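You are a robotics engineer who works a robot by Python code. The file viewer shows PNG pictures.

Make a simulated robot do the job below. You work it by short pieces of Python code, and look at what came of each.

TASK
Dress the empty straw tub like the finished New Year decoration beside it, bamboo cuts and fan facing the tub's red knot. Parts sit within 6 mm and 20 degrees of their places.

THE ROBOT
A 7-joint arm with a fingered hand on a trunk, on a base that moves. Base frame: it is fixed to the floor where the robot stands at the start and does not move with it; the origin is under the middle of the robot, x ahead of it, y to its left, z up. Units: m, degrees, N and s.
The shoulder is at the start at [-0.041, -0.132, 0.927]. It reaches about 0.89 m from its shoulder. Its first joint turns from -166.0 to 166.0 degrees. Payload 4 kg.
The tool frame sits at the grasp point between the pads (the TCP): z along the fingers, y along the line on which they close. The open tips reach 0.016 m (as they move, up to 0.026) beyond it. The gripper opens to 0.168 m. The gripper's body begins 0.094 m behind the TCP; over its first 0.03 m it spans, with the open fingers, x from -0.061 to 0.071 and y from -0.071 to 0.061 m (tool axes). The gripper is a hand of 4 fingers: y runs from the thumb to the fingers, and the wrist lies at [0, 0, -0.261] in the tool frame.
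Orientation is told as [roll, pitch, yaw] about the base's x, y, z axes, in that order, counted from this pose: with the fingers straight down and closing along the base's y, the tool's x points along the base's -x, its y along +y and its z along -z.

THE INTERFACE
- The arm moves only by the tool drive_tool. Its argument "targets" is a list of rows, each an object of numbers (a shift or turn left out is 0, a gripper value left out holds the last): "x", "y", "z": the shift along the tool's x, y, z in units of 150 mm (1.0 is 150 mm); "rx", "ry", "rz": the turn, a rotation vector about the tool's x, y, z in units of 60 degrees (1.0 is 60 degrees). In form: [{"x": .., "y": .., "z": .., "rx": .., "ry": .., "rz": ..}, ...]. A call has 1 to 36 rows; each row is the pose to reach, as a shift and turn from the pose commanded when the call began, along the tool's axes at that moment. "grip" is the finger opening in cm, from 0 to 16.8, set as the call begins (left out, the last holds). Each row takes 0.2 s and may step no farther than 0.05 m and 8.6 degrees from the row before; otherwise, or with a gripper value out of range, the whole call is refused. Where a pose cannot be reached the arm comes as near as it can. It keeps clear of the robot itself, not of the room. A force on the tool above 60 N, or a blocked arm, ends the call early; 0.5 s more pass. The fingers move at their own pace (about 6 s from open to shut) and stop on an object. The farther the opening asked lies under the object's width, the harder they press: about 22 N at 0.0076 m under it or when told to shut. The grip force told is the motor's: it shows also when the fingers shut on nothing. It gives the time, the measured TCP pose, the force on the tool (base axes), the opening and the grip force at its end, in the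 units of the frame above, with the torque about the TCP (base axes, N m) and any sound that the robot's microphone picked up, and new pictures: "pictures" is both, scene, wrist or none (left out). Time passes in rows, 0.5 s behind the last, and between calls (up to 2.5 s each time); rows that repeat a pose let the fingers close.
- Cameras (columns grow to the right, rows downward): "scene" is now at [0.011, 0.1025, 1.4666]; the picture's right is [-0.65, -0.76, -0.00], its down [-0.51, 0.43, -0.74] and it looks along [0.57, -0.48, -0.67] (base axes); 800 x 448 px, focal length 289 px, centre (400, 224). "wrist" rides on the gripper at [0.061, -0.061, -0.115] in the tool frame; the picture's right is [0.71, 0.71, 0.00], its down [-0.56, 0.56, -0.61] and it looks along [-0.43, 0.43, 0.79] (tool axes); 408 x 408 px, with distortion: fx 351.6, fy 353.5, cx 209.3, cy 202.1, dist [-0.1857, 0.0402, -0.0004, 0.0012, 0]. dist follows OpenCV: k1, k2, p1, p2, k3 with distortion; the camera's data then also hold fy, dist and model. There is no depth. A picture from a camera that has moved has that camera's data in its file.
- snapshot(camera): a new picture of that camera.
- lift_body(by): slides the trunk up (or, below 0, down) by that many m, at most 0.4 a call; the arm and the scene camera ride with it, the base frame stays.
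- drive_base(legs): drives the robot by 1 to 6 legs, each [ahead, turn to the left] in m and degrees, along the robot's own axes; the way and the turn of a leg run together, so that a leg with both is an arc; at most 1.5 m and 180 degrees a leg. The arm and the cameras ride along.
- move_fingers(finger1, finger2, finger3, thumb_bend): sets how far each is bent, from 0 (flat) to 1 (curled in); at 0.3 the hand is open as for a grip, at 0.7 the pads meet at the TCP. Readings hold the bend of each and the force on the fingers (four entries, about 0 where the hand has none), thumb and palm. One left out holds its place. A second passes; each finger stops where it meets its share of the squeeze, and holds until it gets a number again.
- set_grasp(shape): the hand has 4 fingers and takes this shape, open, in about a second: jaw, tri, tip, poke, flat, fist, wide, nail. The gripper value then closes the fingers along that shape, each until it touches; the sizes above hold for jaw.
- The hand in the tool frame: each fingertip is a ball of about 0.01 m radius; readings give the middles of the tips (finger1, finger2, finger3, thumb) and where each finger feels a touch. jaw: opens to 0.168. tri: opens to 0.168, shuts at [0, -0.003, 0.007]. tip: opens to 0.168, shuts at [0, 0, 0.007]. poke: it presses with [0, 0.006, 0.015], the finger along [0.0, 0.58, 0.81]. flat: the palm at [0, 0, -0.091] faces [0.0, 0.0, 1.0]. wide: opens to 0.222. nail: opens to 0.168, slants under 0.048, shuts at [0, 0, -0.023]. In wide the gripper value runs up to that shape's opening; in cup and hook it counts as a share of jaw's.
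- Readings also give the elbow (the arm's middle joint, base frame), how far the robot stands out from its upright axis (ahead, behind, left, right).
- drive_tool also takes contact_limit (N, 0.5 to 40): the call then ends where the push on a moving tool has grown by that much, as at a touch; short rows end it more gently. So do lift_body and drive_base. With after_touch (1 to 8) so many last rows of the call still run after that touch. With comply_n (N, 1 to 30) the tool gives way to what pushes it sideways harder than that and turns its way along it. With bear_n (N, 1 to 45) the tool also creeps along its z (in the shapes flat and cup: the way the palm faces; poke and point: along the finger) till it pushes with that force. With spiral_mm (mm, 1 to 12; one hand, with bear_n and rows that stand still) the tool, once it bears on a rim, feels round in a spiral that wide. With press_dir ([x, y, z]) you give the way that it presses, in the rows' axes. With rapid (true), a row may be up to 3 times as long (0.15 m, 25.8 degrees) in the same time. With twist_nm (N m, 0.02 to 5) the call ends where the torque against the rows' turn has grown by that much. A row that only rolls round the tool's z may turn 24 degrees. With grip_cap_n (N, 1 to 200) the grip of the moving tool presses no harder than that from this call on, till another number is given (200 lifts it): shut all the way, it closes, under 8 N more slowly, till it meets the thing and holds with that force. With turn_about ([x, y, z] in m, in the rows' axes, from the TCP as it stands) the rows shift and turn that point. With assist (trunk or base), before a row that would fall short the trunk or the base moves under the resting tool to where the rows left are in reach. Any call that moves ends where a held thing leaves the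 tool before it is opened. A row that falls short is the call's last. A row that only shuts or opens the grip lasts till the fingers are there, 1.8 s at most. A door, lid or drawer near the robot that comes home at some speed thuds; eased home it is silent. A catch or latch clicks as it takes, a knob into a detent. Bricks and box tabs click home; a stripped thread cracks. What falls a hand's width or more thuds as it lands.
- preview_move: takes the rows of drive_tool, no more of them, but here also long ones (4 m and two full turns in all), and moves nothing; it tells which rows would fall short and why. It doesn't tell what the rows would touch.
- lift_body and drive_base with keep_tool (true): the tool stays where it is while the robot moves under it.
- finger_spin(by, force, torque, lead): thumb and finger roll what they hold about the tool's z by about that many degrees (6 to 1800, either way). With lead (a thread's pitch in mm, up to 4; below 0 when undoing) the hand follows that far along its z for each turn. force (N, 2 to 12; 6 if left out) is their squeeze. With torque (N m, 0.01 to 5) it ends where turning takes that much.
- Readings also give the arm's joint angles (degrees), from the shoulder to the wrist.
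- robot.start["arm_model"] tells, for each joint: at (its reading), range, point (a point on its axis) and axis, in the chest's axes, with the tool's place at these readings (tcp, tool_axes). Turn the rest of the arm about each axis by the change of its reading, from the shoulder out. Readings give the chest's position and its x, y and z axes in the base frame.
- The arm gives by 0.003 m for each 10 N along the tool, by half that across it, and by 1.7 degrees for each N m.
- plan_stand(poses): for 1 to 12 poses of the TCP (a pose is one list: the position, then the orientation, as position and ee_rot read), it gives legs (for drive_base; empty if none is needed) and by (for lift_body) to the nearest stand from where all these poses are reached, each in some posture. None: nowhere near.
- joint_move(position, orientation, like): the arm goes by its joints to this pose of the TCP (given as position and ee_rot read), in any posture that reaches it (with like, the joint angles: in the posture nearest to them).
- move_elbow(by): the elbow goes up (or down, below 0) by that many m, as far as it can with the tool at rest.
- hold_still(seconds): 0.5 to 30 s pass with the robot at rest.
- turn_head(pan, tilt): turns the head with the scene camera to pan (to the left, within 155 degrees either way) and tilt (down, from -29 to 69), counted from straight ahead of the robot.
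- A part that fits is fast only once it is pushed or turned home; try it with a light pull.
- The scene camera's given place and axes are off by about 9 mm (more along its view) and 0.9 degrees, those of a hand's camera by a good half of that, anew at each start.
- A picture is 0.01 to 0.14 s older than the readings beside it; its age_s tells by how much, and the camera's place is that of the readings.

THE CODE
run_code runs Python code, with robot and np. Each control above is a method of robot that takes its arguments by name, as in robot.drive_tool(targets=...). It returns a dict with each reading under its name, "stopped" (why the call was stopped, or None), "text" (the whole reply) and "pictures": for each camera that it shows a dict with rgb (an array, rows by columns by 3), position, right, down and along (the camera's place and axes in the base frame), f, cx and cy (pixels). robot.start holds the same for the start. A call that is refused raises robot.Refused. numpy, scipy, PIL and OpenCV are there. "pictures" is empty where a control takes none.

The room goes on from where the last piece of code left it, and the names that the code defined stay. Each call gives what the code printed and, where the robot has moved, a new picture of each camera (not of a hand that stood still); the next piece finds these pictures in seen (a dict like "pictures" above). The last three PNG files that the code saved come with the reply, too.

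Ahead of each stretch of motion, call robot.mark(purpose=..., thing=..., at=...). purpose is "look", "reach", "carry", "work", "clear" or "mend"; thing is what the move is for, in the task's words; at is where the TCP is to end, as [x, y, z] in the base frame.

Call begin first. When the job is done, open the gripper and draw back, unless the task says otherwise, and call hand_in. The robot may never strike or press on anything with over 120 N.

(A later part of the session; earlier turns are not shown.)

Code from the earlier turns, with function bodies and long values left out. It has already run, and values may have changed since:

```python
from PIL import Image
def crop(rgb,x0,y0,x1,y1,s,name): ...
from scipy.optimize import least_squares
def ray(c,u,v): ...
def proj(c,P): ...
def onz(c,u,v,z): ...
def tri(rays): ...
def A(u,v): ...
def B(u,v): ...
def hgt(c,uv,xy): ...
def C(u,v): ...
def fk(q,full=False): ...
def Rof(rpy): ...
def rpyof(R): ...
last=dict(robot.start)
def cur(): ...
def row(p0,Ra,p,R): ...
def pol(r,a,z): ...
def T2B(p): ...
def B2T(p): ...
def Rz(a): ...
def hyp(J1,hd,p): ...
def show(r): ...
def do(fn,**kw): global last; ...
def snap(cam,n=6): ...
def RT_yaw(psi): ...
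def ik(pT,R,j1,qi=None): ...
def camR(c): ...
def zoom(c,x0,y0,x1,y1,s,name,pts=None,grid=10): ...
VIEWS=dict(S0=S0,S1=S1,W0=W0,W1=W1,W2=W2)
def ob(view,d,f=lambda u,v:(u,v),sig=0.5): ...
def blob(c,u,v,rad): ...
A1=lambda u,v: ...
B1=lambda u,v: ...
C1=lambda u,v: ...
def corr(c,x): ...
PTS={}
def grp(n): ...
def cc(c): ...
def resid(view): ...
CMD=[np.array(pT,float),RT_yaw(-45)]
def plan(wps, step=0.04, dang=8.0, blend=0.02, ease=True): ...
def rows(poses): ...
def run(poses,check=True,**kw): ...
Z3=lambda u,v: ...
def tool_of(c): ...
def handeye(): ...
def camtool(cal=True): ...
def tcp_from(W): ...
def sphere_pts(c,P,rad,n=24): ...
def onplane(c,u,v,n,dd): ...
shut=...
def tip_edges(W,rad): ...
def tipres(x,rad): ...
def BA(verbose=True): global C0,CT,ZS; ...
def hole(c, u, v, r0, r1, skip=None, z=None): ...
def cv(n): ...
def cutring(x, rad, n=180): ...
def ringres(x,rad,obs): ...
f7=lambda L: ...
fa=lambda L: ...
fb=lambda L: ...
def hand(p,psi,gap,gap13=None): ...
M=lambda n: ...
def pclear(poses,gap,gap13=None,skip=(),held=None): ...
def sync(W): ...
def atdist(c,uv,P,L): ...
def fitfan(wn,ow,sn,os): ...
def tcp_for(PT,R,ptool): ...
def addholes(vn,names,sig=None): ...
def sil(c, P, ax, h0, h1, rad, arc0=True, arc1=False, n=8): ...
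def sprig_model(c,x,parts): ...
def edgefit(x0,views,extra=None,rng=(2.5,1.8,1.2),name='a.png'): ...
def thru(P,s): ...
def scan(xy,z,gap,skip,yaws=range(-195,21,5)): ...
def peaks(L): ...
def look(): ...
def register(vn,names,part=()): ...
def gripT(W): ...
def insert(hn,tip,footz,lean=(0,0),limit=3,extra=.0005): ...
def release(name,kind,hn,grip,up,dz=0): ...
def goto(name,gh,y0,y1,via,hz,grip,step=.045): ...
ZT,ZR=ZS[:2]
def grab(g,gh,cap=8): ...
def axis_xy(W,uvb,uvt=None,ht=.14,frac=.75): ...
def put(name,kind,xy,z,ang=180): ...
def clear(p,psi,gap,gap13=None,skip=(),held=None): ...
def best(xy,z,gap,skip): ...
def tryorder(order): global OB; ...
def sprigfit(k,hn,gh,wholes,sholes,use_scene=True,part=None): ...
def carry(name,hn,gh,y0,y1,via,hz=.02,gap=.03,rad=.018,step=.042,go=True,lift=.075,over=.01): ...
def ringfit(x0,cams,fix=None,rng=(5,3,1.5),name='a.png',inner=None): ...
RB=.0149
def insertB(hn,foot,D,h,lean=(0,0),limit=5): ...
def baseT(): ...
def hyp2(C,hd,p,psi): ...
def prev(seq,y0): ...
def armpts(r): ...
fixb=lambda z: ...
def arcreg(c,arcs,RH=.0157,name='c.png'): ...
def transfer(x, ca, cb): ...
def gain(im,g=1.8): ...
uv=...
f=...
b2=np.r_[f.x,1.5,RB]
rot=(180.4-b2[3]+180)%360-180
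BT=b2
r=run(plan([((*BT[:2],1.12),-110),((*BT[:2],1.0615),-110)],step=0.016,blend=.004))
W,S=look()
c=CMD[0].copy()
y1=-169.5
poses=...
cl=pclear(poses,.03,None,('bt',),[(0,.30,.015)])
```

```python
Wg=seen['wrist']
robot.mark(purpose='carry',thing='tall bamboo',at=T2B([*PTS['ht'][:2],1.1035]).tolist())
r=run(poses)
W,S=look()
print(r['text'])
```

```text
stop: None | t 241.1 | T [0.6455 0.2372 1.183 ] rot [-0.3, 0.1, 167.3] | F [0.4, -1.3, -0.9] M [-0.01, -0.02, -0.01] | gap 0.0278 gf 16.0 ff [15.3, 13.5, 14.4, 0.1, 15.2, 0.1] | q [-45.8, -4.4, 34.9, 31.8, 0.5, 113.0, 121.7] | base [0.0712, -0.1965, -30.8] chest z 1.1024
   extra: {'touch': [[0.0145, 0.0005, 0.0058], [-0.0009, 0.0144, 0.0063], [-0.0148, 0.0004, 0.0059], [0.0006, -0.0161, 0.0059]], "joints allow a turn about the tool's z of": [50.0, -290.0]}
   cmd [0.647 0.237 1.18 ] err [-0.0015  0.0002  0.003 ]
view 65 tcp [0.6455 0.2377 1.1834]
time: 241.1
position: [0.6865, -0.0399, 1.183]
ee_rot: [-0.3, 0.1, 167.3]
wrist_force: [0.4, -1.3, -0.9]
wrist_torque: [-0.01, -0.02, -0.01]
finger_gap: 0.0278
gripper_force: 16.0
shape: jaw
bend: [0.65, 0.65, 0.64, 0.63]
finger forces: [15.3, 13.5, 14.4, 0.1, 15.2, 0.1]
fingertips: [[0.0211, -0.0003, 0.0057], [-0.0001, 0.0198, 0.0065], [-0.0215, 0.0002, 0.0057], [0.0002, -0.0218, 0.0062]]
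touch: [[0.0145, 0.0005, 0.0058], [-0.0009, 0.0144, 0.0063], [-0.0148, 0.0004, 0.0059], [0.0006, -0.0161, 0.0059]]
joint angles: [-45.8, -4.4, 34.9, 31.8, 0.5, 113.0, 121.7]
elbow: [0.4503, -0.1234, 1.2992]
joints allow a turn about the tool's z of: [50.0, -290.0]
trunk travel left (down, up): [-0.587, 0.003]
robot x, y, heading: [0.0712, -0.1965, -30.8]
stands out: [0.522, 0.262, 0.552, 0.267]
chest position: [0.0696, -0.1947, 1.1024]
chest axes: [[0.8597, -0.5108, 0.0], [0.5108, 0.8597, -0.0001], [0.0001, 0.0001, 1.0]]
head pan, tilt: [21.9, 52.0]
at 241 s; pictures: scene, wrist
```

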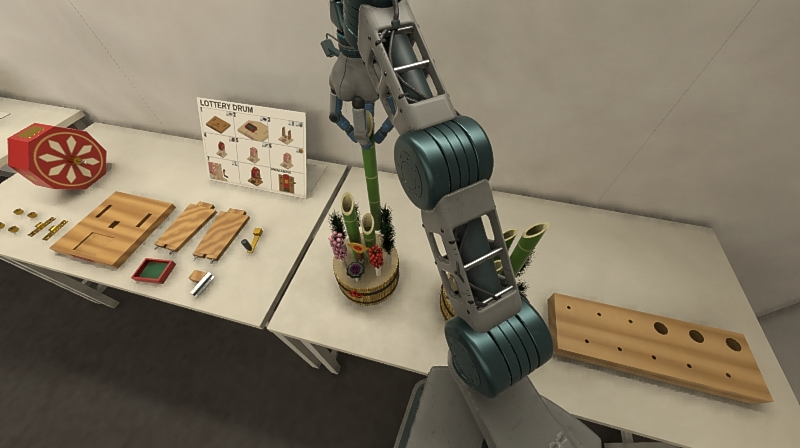

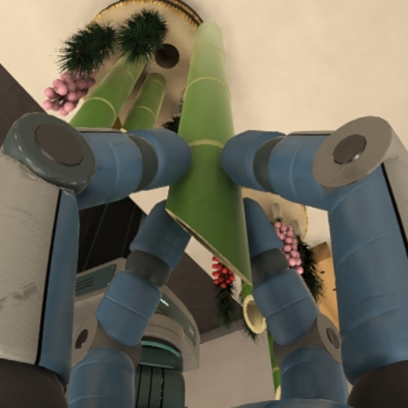

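```python
Wc=cc(W);Sc=cc(S)
tcp=tcp_from(W)[0]
x0=np.r_[tcp[:2],tcp[2]-.314,0,0]
ring=lambda P,r:np.array([T2B(np.array(P)+r*np.array([np.cos(a),np.sin(a),0])) for a in np.linspace(0,2*np.pi,24,endpoint=False)])
zoom(Wc,130,0,250,120,8,'b.png',np.vstack([proj(Wc,ring(PTS['ht'],.0157)),proj(Wc,ring(x0[:3],RB))]))
zoom(Sc,335,130,415,280,6,'c.png',np.vstack([proj(Sc,ring(PTS['ht'],.0157)),proj(Sc,ring(x0[:3],RB))]))
```

```text
at 241 s; pictures: b.png, c.png
```

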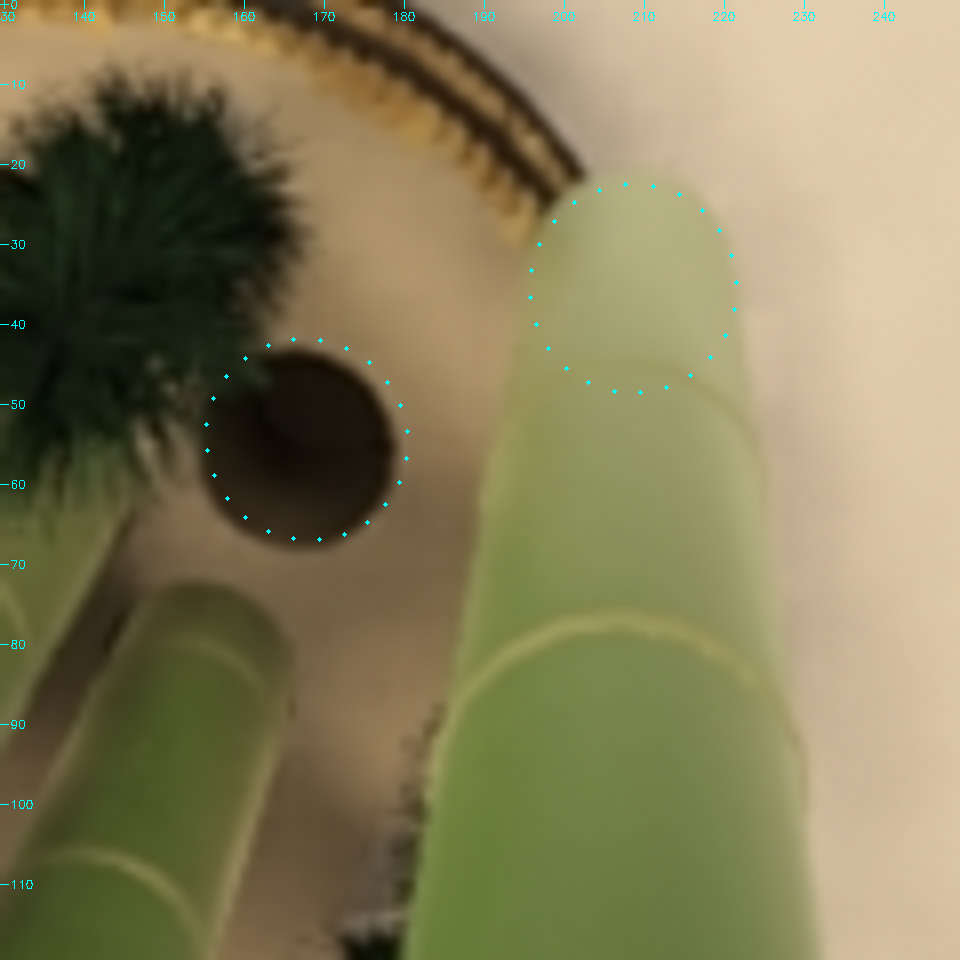

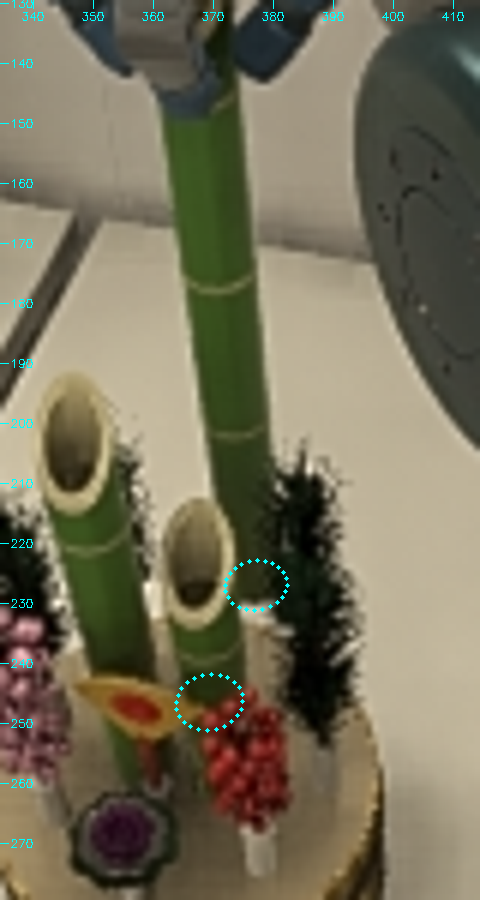

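```python
W65=W;S65=S
Wr=arcreg(W,[('ht',-100,160)],name='c.png')
zf=tcp[2]-.314
ex=lambda x:np.r_[thru(tcp,.0007)(x),(x[2]-zf)/.0007]
xa=edgefit(x0,[(Wc,[(0,.26,RB,True,False,14)])],ex,name='a.png')
xb=edgefit(x0,[(Wr,[(0,.26,RB,True,False,14)])],ex,name='a.png')
xs=edgefit(x0,[(Wr,[(0,.26,RB,True,False,14)]),(Sc,[(.07,.24,RB,False,False,10)])],ex,name='b.png')
print('hole by cc',onz(Wc,proj(Wr,T2B(PTS['ht'])),ZT))
print('delta',PTS['ht']-xb[:3], 'CMD',CMD[0], 'reading',B2T(last['position']))
```

```text
[-0.  -0.   0.4  0.4  0.8  0.4 -0.   0.4 -0.  -0.4  0.4  0.8  0.4  0.4
  0.4  0.4  0.4  0.4  0.4  0.   0.   0.  -0.4  0.  -0.4 -0.4 -0.4  0.4
  0.   0.   0.8  0.4  0.   0.   0.   0.4  0.4 -0.4 -0.4  0.4 -0.   0.4
  0.4  1.6 -0.6 -1.6  0.5  0.5  0.2]
sleeve foot [0.6464 0.2397 0.8694] lean deg [-0.494  -0.3146] sd [0.0002 0.0002 0.0007 0.0014 0.0017] rms 0.81 tip [0.6467 0.2399 0.8334]
sleeve foot [0.6489 0.2399 0.8694] lean deg [-0.5869 -0.3618] sd [0.0002 0.0002 0.0007 0.0013 0.0016] rms 0.74 tip [0.6493 0.2401 0.8334]
sleeve foot [0.6489 0.2397 0.8693] lean deg [-0.6494 -0.4075] sd [0.0002 0.0002 0.0007 0.0014 0.0016] rms 0.76 tip [0.6493 0.24   0.8333]
Traceback (most recent call last):
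  File "code97", line 8, in <module>
    print('hole by cc',onz(Wc,proj(Wr,T2B(PTS['ht'])),ZT))
                       ~~~^^^^^^^^^^^^^^^^^^^^^^^^^^^^^^^
TypeError: onz() missing 1 required positional argument: 'z'
at 241 s; pictures: c.png, a.png, b.png
```

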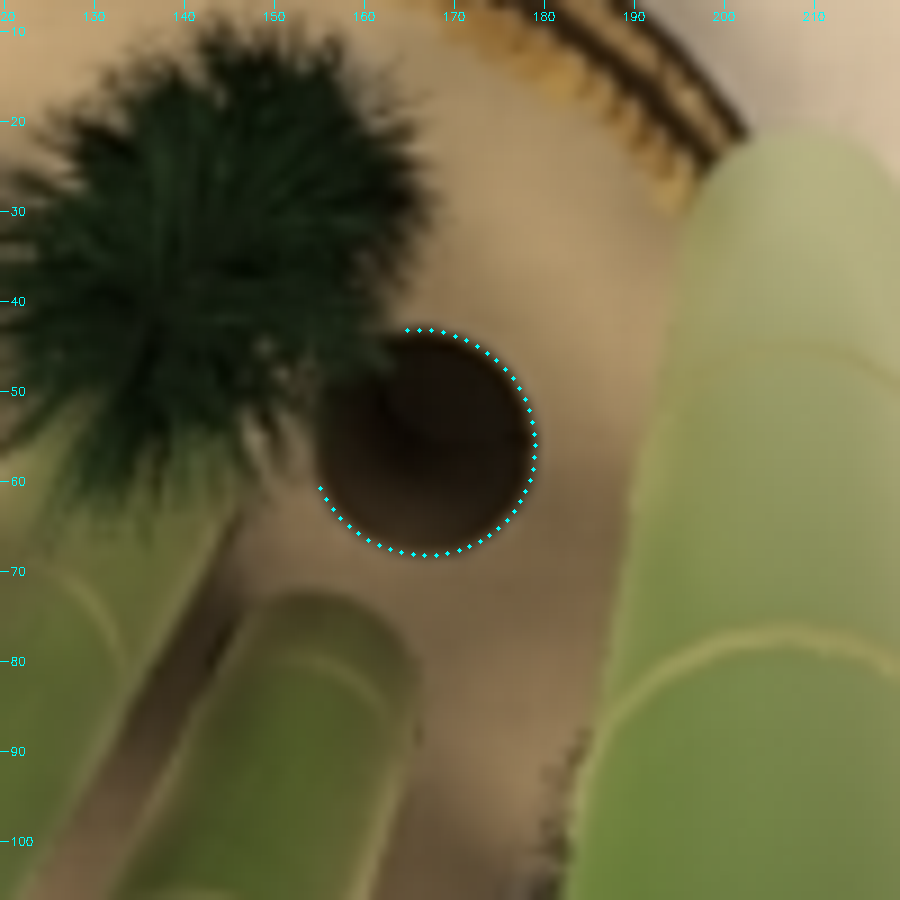

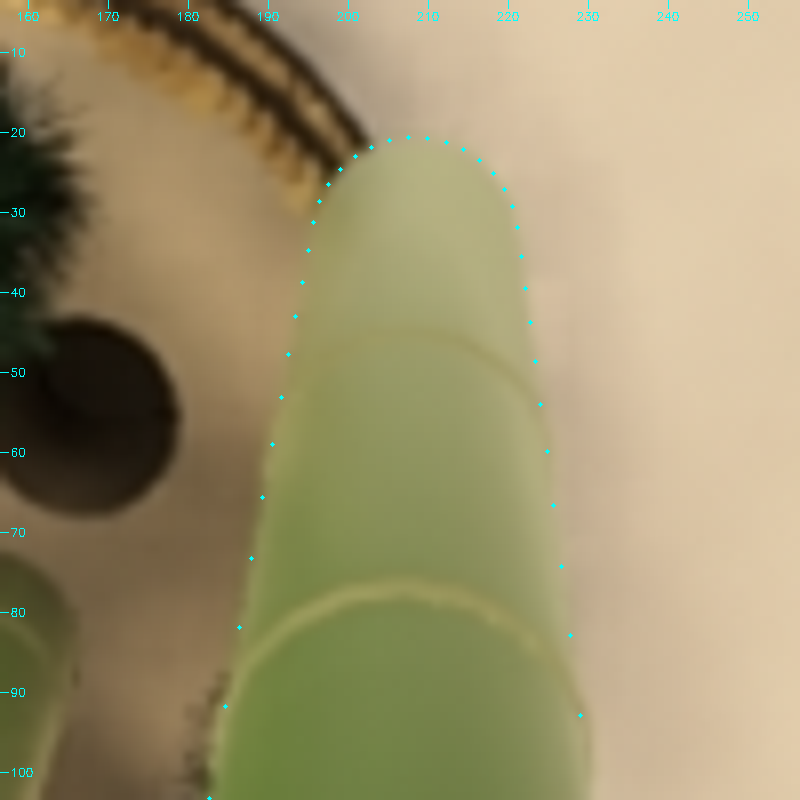

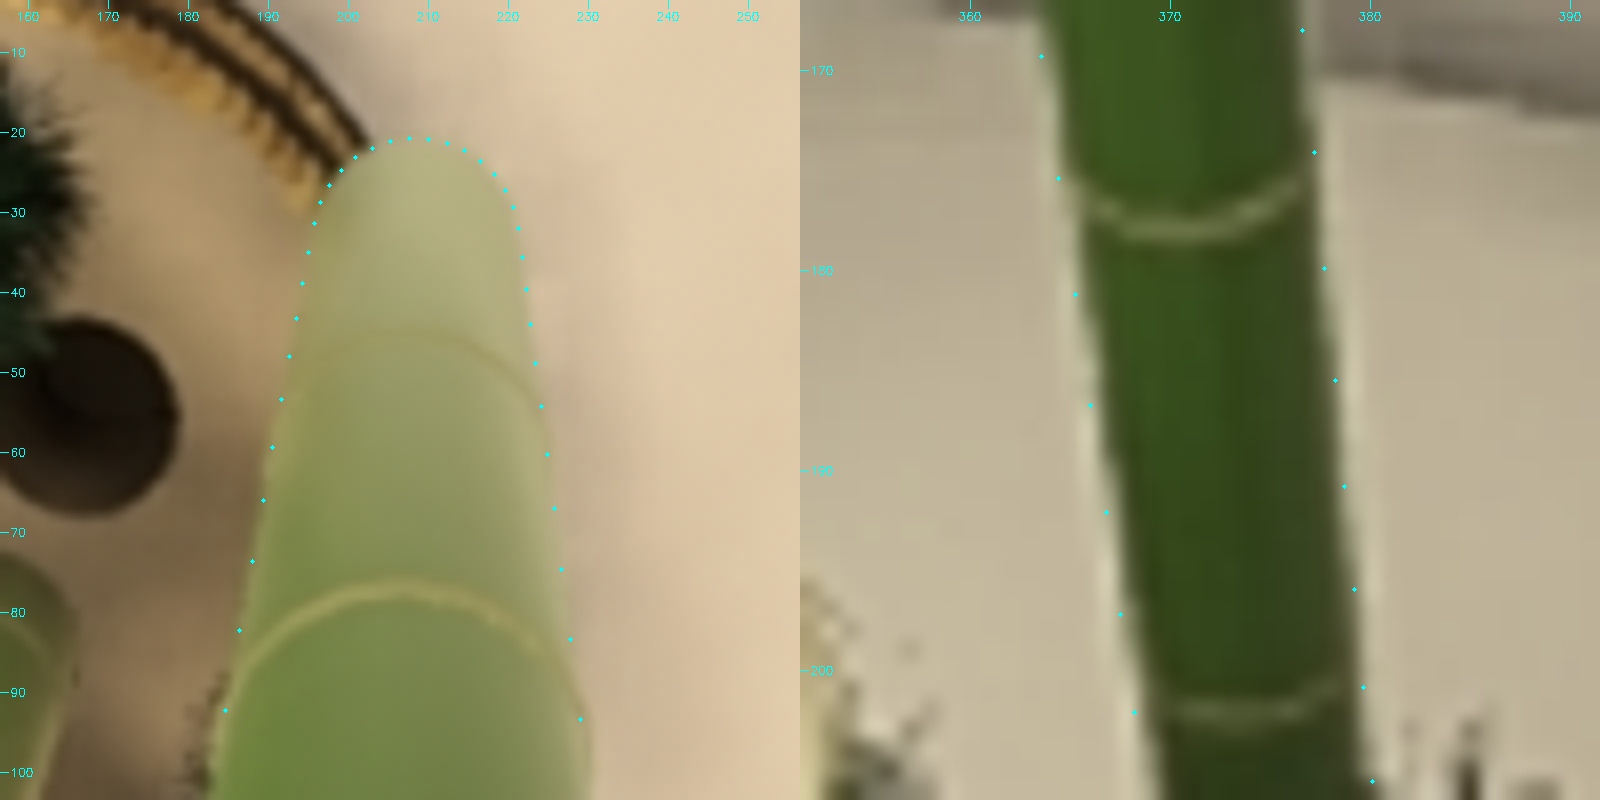

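```python
poses=plan([((0.634,0.2418,1.18),None),((0.5866,0.2418,1.178),None)],step=0.012,blend=0.005)
r=run(poses,contact_limit=6)
W,S=look()
Wc=cc(W);Sc=cc(S);tcp=tcp_from(W)[0];x0=np.r_[tcp[:2],tcp[2]-.314,0,0];zf=x0[2]
xa=edgefit(x0,[(Wc,[(0,.26,RB,True,False,14)])],ex,name='a.png')
Image.fromarray(gain(zoom(Wc,178,0,238,60,15,None),1.5)).save('b.png')
```

```text
stop: None | t 244.2 | T [0.5861 0.2419 1.1787] rot [-0.3, 0.1, 167.3] | F [-0.1, -0.1, -0.5] M [0.0, -0.01, -0.03] | gap 0.0278 gf 15.8 ff [15.0, 13.0, 14.7, 0.1, 15.2, 0.1] | q [-46.8, -9.4, 18.9, 57.7, 0.8, 103.1, 127.4] | base [0.0712, -0.1966, -30.8] chest z 1.1024
   extra: {'touch': [[0.0153, -0.0001, 0.0054], [0.0001, 0.0139, 0.0069], [-0.0138, -0.0005, 0.0059], [0.0004, -0.0164, 0.0059]], "joints allow a turn about the tool's z of": [50.0, -310.0]}
   cmd [0.5866 0.2418 1.178 ] err [-0.0005  0.0001  0.0007]
view 66 tcp [0.5849 0.2427 1.1798]
sleeve foot [0.5848 0.2447 0.8657] lean deg [-0.2161 -0.1975] sd [0.0002 0.0002 0.0007 0.0014 0.0018] rms 0.58 tip [0.5849 0.2448 0.8297]
at 244 s; pictures: scene, wrist, a.png, b.png
```

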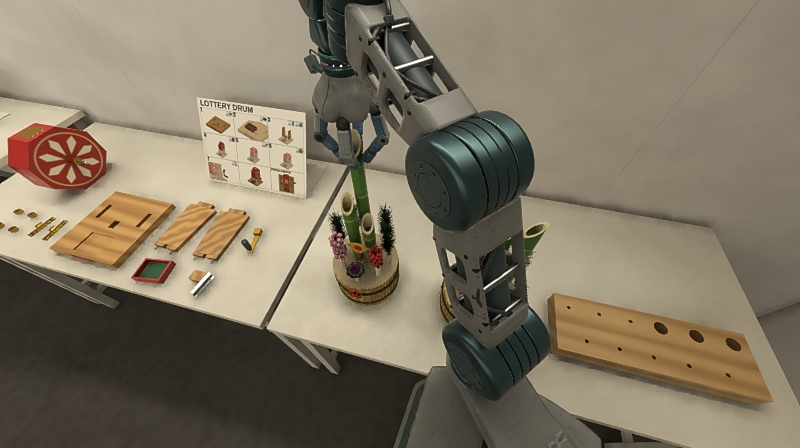

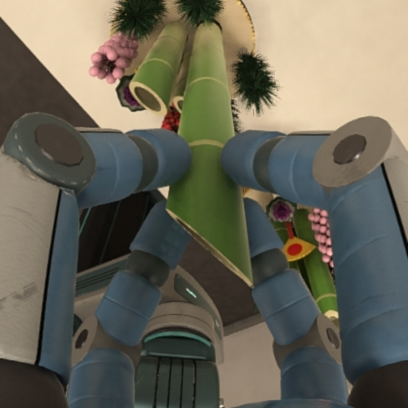

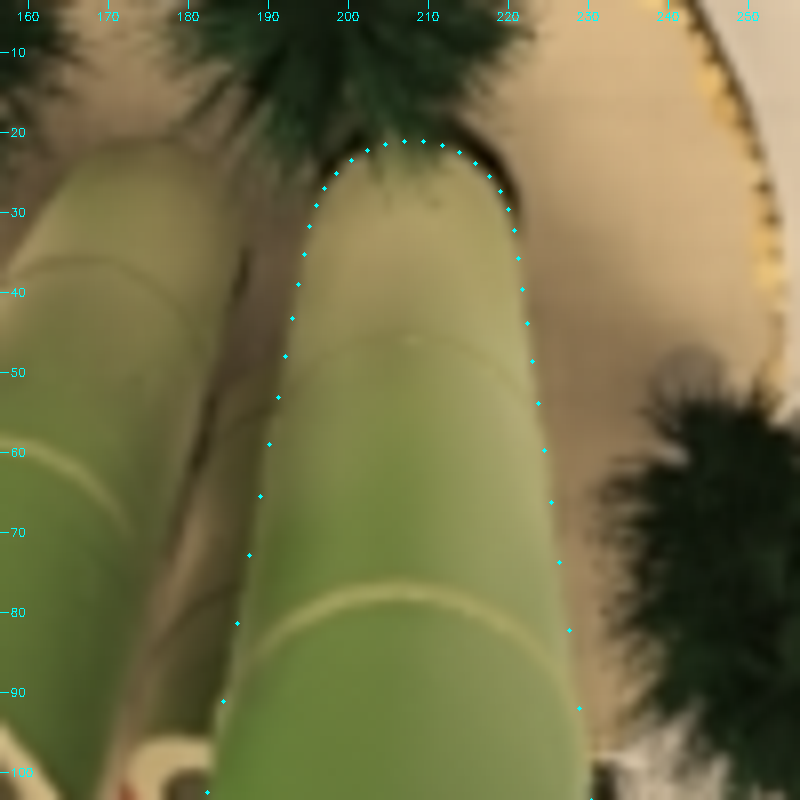

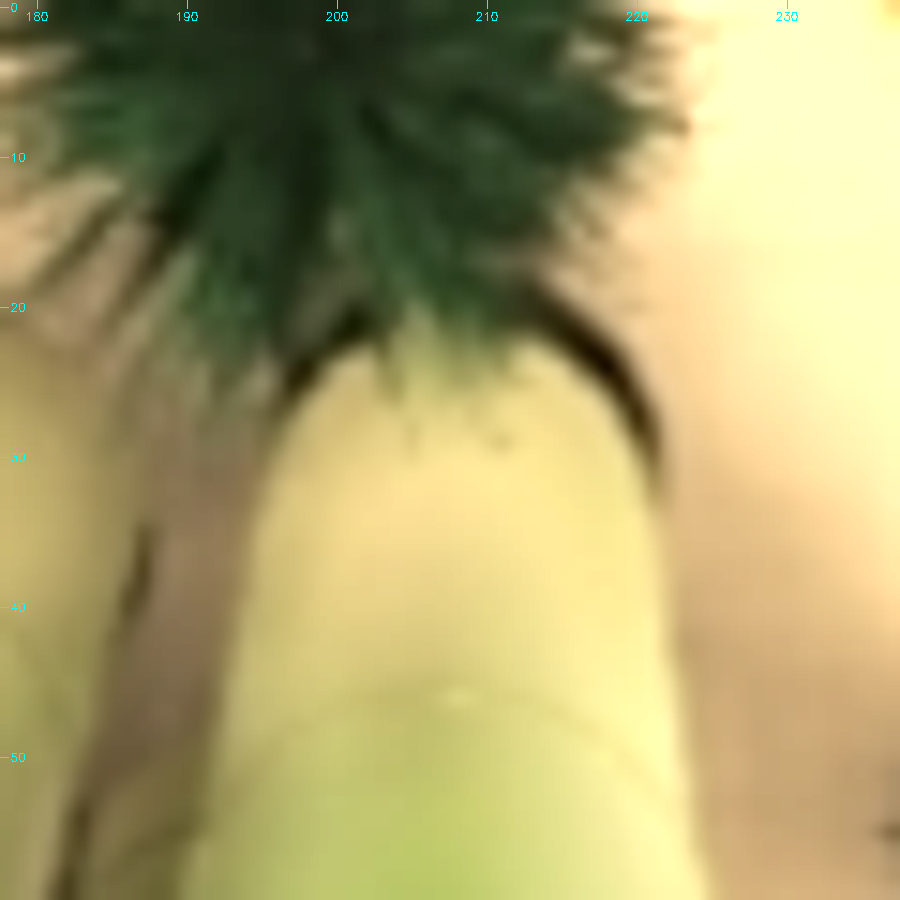

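```python
W66=W;S66=S
ims=[snap('wrist') for _ in range(8)]
print(np.round([B2T(i['position']) for i in ims],4), B2T(W['position']))
Wa=dict(ims[-1]);Wa['rgb']=np.round(np.mean([i['rgb'] for i in ims],0)).astype(np.uint8)
tcp=B2T(last['position']);zf=1.1785-.314
Wr=arcreg(Wa,[('ht',-75,0)],name='c.png')
tr=tcp+B2T(Wr['position'])-B2T(cc(Wa)['position'])
ex=lambda x:np.r_[thru(tcp,.002)(x),(x[2]-zf)/.0005]
xb=edgefit(np.r_[tcp[:2]+[.002,.002],zf,0,0],[(Wr,[(0,.26,RB,True,False,14)])],ex,name='a.png')
Image.fromarray(gain(zoom(Wr,178,0,238,60,15,None,proj(Wr,ring(PTS['ht'],.0157))),1.3)).save('b.png')
print(PTS['ht']-xb[:3])
```

```text
[[0.6335 0.3135 1.2967]
 [0.6335 0.3135 1.2967]
 [0.6335 0.3135 1.2967]
 [0.6335 0.3135 1.2967]
 [0.6335 0.3135 1.2967]
 [0.6335 0.3135 1.2967]
 [0.6335 0.3135 1.2967]
 [0.6335 0.3135 1.2967]] [0.6335 0.3135 1.2967]
[ 0.7  0.3  0.8  0.8 -0.  -0.8 -1.6 -0.9 -0.5 -0.5  0.3  0.7  2.3 -1.
 -0.4  0.6  0.6  0.3]
sleeve foot [0.5878 0.2441 0.8645] lean deg [-0.2411 -0.1433] sd [0.0001 0.0002 0.0005 0.0013 0.0018] rms 0.45 tip [0.588  0.2442 0.8285]
[ 0.0008  0.0001 -0.0156]
at 244 s; pictures: c.png, a.png, b.png
```

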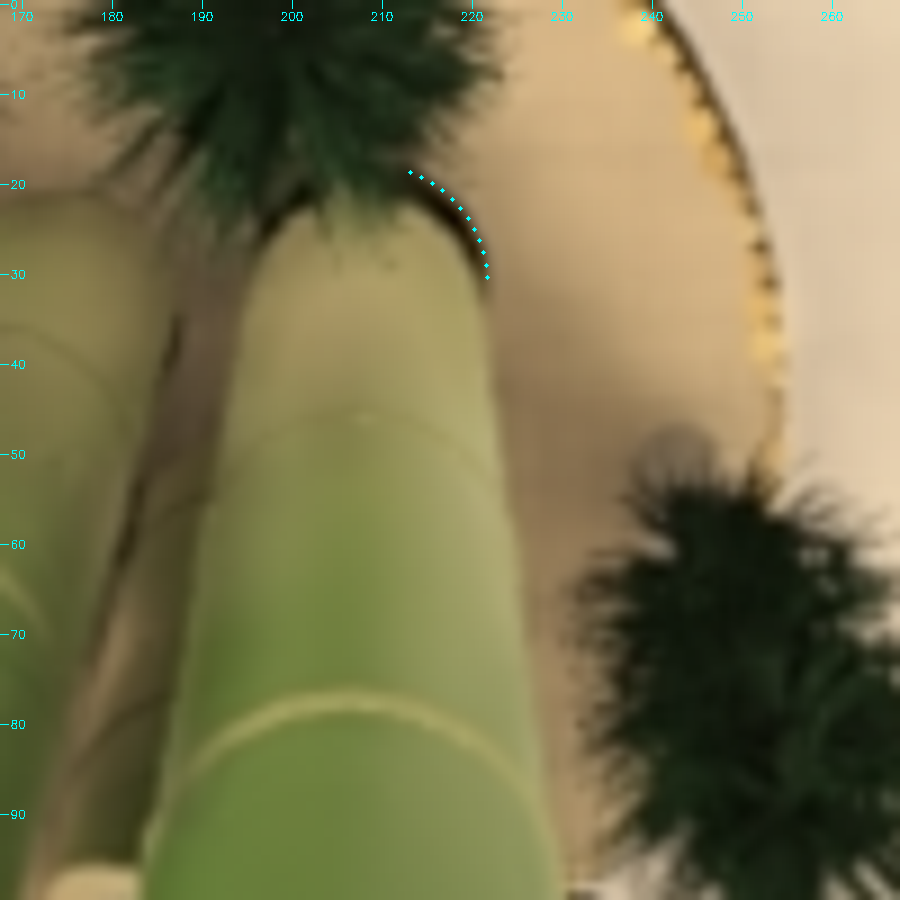

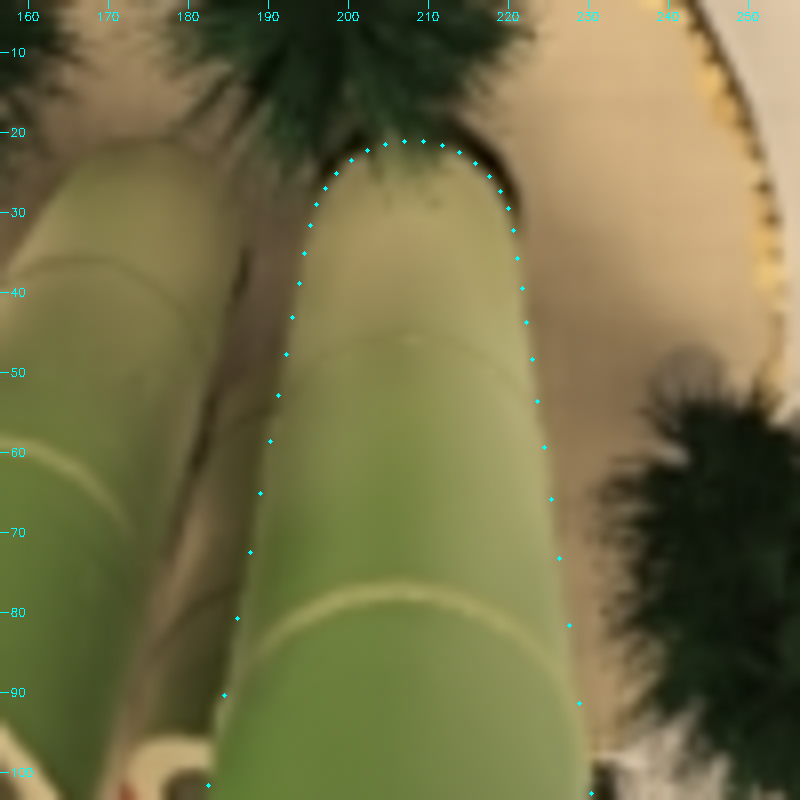

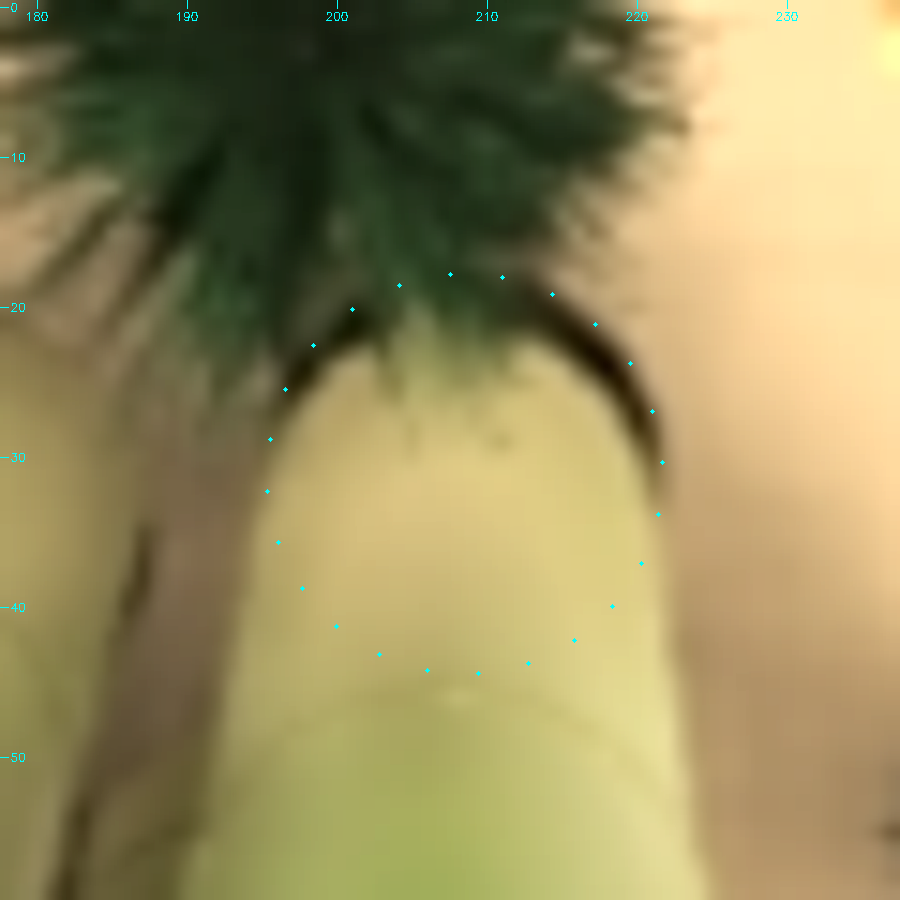

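```python
W,S=insertB('ht',PTS['ht'][:2]-[.0005,.0001],0.077,0.015,lean=(-.004,-.0025),limit=5)
```

```text
stop: None | t 247.9 | T [0.5864 0.2426 1.1036] rot [-0.1, 0.2, 166.8] | F [0.6, 1.0, 0.9] M [-0.02, -0.05, -0.02] | gap 0.0278 gf 15.6 ff [15.1, 12.9, 15.1, 0.0, 15.2, 0.1] | q [-43.6, -14.0, 15.4, 78.0, 0.8, 86.3, 129.3] | base [0.0712, -0.1966, -30.8] chest z 1.1025
   extra: {'touch': [[0.0145, -0.0004, 0.0062], [-0.0003, 0.0144, 0.0061], [-0.0146, 0.0001, 0.0059], [0.0001, -0.0165, 0.0053]], "joints allow a turn about the tool's z of": [50.0, -350.0]}
   cmd [0.5875 0.2421 1.101 ] err [-0.0011  0.0004  0.0026]
view 67 tcp [0.5856 0.2432 1.1044]
at 248 s; pictures: scene, wrist
```

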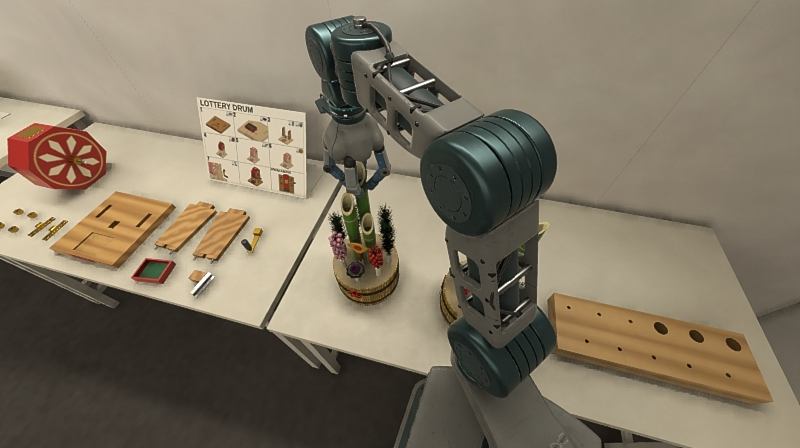

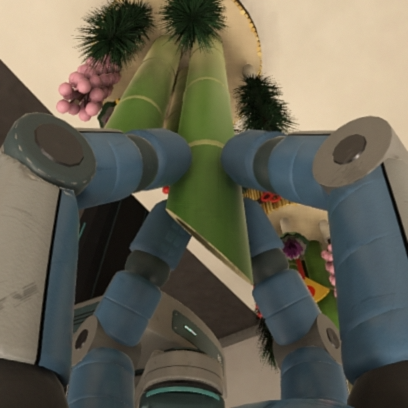

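```python
put('bt','bt',PTS['ht'],ZT-.019)
Sc=cc(S);print(B2T(Sc['position']))
c=CMD[0].copy()
end=(0.46,0.10,1.215)
for z in(0,.1,.26): print(proj(Sc,T2B(np.array(end)+[0,0,z])))
poses=[tuple(CMD)]+plan([((0.5878,0.2428,1.195),None),(end,None)],step=0.025,blend=0.008)
print(len(poses),pclear(poses,0.043,None,('bt',)),pclear(poses,0.043),pclear(poses[6:],0.043) if 0 else '')
for p in poses: print(np.round(p[0],3), clear(p[0],p[1],0.043,None,(),None))
print(robot.preview_move(targets=rows(poses))['text'])
```

```text
[0.1811 0.0404 1.5367]
[411.1874 202.9499]
[413.0175 147.8608]
[418.6722 -22.3487]
15 (0.0058, 'bm', 1) (0.0042, 'bt', 1) 
[0.587 0.242 1.101] (0.0042, 'bt')
[0.588 0.242 1.109] (0.0042, 'bt')
[0.588 0.242 1.125] (0.0046, 'bt')
[0.588 0.242 1.149] (0.0049, 'bt')
[0.588 0.243 1.173] (0.0119, 'bt')
[0.585 0.24  1.193] (0.0282, 'bt')
[0.571 0.224 1.198] (0.033, 'bt')
[0.555 0.206 1.2  ] (0.044, 'bt')
[0.539 0.189 1.203] (0.061, 'bt')
[0.523 0.171 1.205] (0.0802, 'bt')
[0.508 0.153 1.208] (0.1011, 'bt')
[0.492 0.135 1.21 ] (0.1223, 'bt')
[0.476 0.118 1.213] (0.1444, 'bt')
[0.465 0.106 1.214] (0.1592, 'bt')
[0.46  0.1   1.215] (0.1666, 'bt')
every row is in reach
fingertips at the last pose, as now bent (base frame): [[0.481, -0.096, 1.21], [0.456, -0.111, 1.21], [0.44, -0.086, 1.21], [0.466, -0.07, 1.21]]
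at 248 s; pictures: scene, wrist
```

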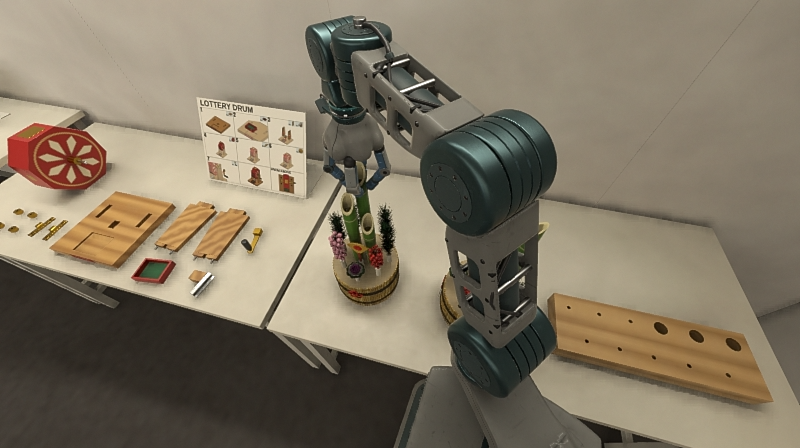

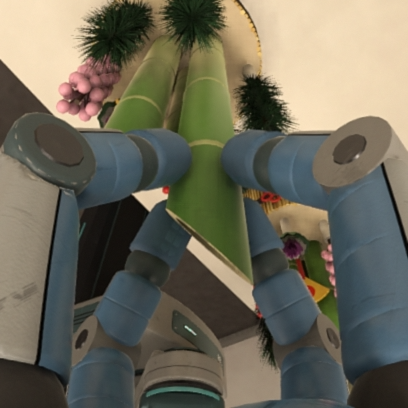

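```python
end=(0.46,0.06,1.225)
poses=[tuple(CMD)]+plan([((0.5878,0.2428,1.195),None),(end,None)],step=0.025,blend=0.008)
print(pclear(poses,0.044,None,('bt',)),clear(poses[-1][0],poses[-1][1],0.044,None,(),None))
robot.mark(purpose='clear',thing='tall bamboo',at=T2B(end).tolist())
r=run(poses,grip=4.4,grip_cap_n=200)
W,S=look()
Image.fromarray(gain(zoom(S,315,150,425,315,6,None),1.5)).save('a.png')
Image.fromarray(gain(zoom(S,425,195,565,345,6,None),1.5)).save('b.png')
```

```text
(0.0059, 'bm', 1) (0.1571, 'Mht')
stop: None | t 252.2 | T [0.4599 0.0602 1.2262] rot [-0.2, 0.3, 166.8] | F [0.1, 0.1, 0.2] M [0.04, 0.02, 0.02] | gap 0.0432 gf 0.0 ff [0.1, 0.1, 0.0, 0.1, 0.1, 0.0] | q [-42.8, -9.1, -26.4, 96.0, 0.0, 110.1, 124.4] | base [0.0712, -0.1966, -30.8] chest z 1.1021
   extra: {"joints allow a turn about the tool's z of": [70.0, -320.0]}
   cmd [0.46  0.06  1.225] err [-0.0001  0.0002  0.0012]
view 68 tcp [0.4579 0.0596 1.2265]
at 252 s; pictures: scene, wrist, a.png, b.png
```

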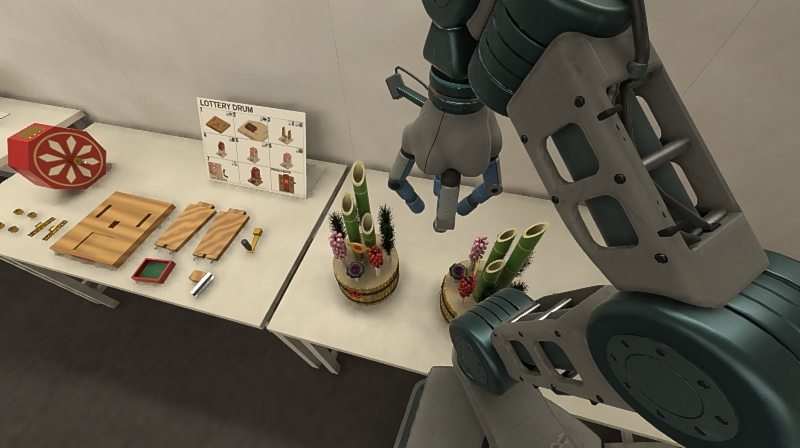

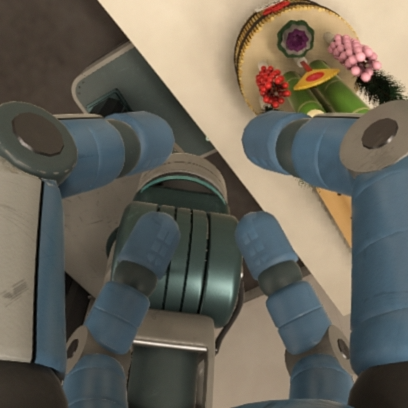

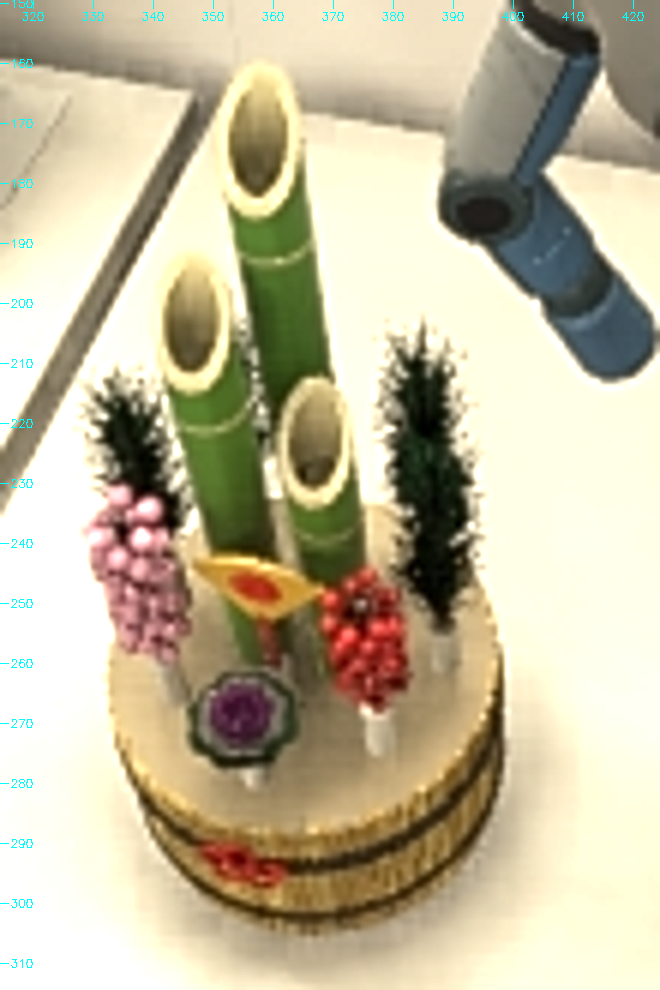

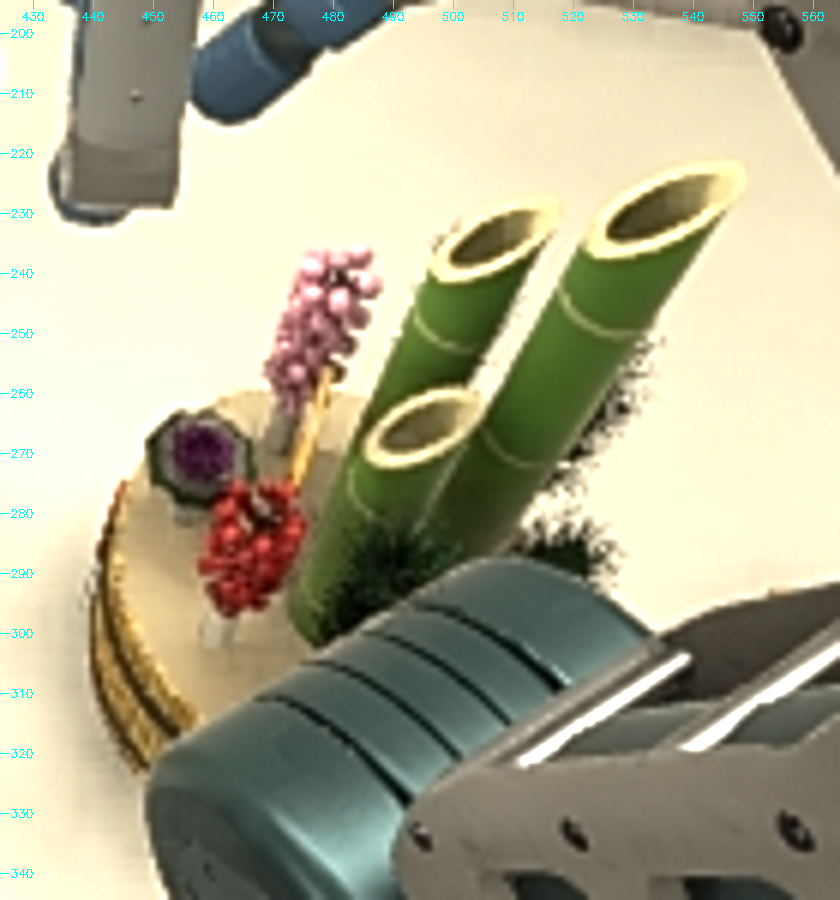

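```python
ims=[snap('scene') for _ in range(6)];Sa=dict(ims[-1]);Sa['rgb']=np.round(np.mean([i['rgb'] for i in ims],0)).astype(np.uint8);Sc=cc(Sa)
out=[]
for hn,z in(('ht',1.127),('hm',1.067),('hs',1.006)):
    x=ringfit([*PTS[hn][:2],z,180,1.5,RB],[Sc],fixb(z),name='a.png');out.append(np.array(Image.open('a.png')))
    print(hn,'offset mm',np.round((x[:2]-PTS[hn][:2])*1000,1),'az',round(x[3],1))
    fx=lambda y:(y[[0,1,4,5]]-[*PTS[hn][:2],1.5,RB])/[.001,.001,.02,.00005]
    x=ringfit([*PTS[hn][:2],z,180,1.5,RB],[Sc],fx,name='a.png')
Image.fromarray(np.hstack(out)).save('a.png')
A=VIEWS['S64']['rgb'].astype(float);B=Sa['rgb'].astype(float);B*=A[100:300,50:300].mean()/B[100:300,50:300].mean()
Image.fromarray(np.clip(np.abs(A-B)*3,0,255).astype(np.uint8)).resize((1600,896)).save('b.png')
```

```text
[  0.5884   0.2426   1.127  182.3658   1.4996   0.0149] [0.0012 0.0006 0.001  2.8925 0.019  0.    ] 0.21
ht offset mm [-0.3 -1.6] az 182.4
[  0.5891   0.2431   1.1261 182.7277   1.4995   0.0149] [0.001  0.0006 0.0012 2.8824 0.019  0.    ] 0.28
[  0.5522   0.2633   1.067  185.5022   1.5007   0.0149] [0.0011 0.0009 0.001  6.5881 0.0197 0.    ] 0.17
hm offset mm [-1.3 -0.7] az 185.5
[  0.5535   0.264    1.0653 185.5437   1.5009   0.0149] [0.0009 0.0007 0.0015 5.9792 0.0197 0.    ] 0.16
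[  0.5542   0.223    1.006  183.4335   1.5014   0.0149] [0.0009 0.0005 0.001  3.4393 0.019  0.    ] 0.17
hs offset mm [ 0.4 -1.1] az 183.4
[  0.5542   0.2232   1.0058 183.3698   1.5016   0.0149] [0.001  0.0006 0.0016 3.4589 0.0191 0.    ] 0.22
at 252 s; pictures: a.png, b.png
```

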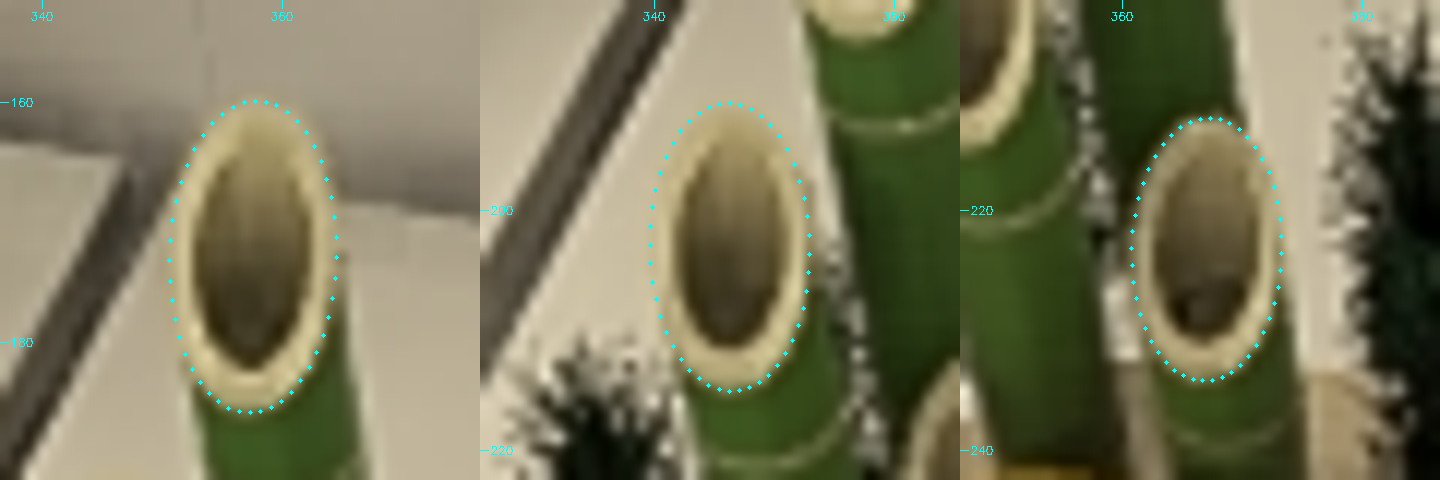

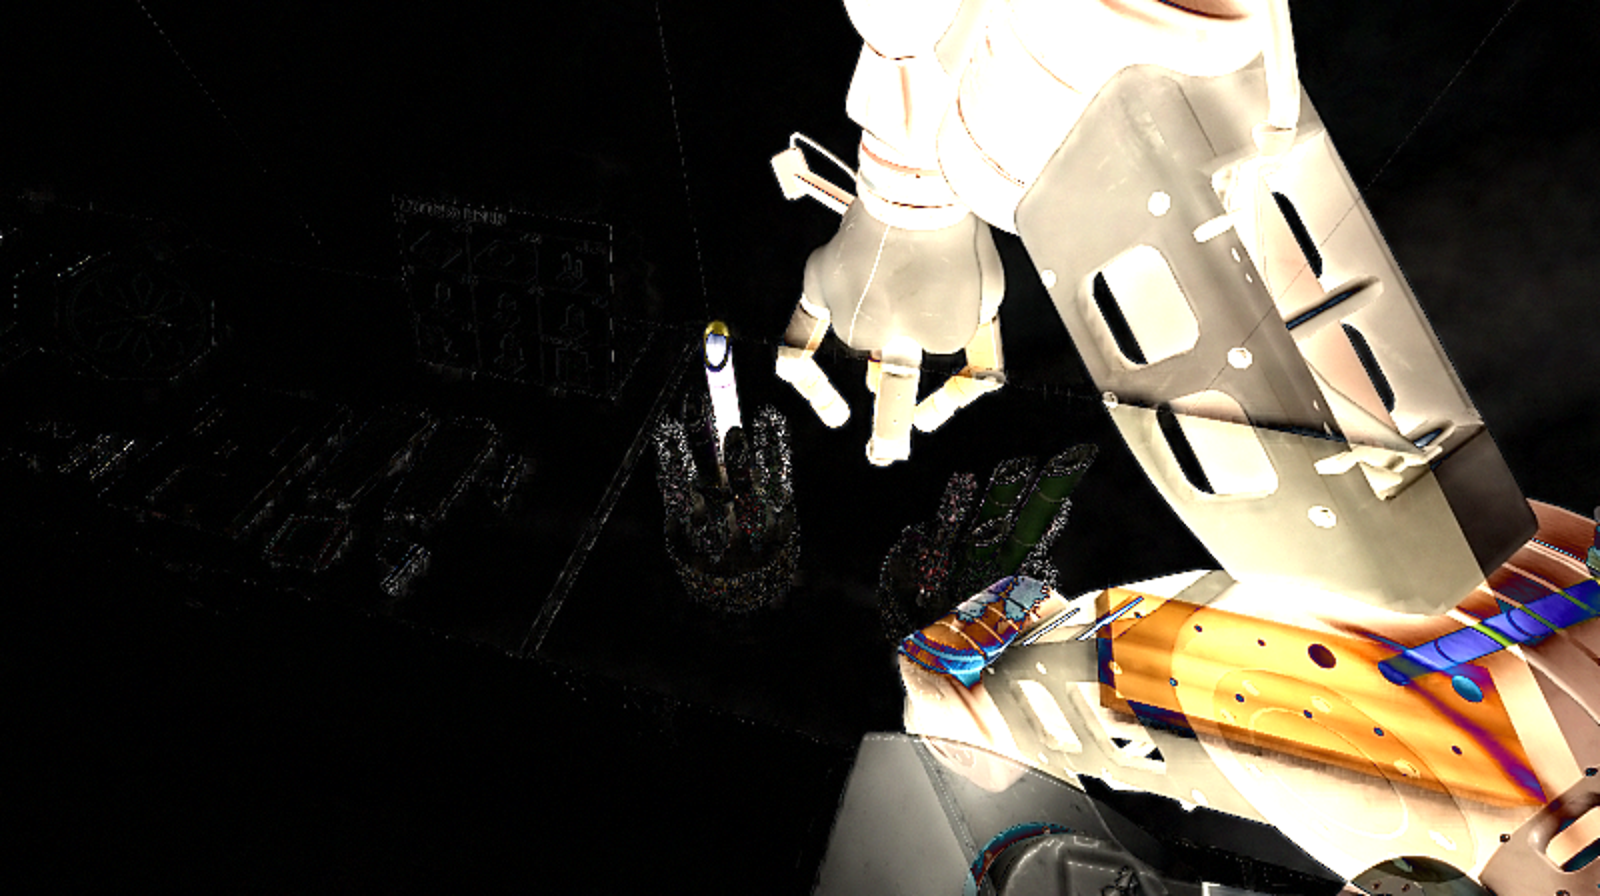

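Request:
hand_in()

```text
Handed in.
```

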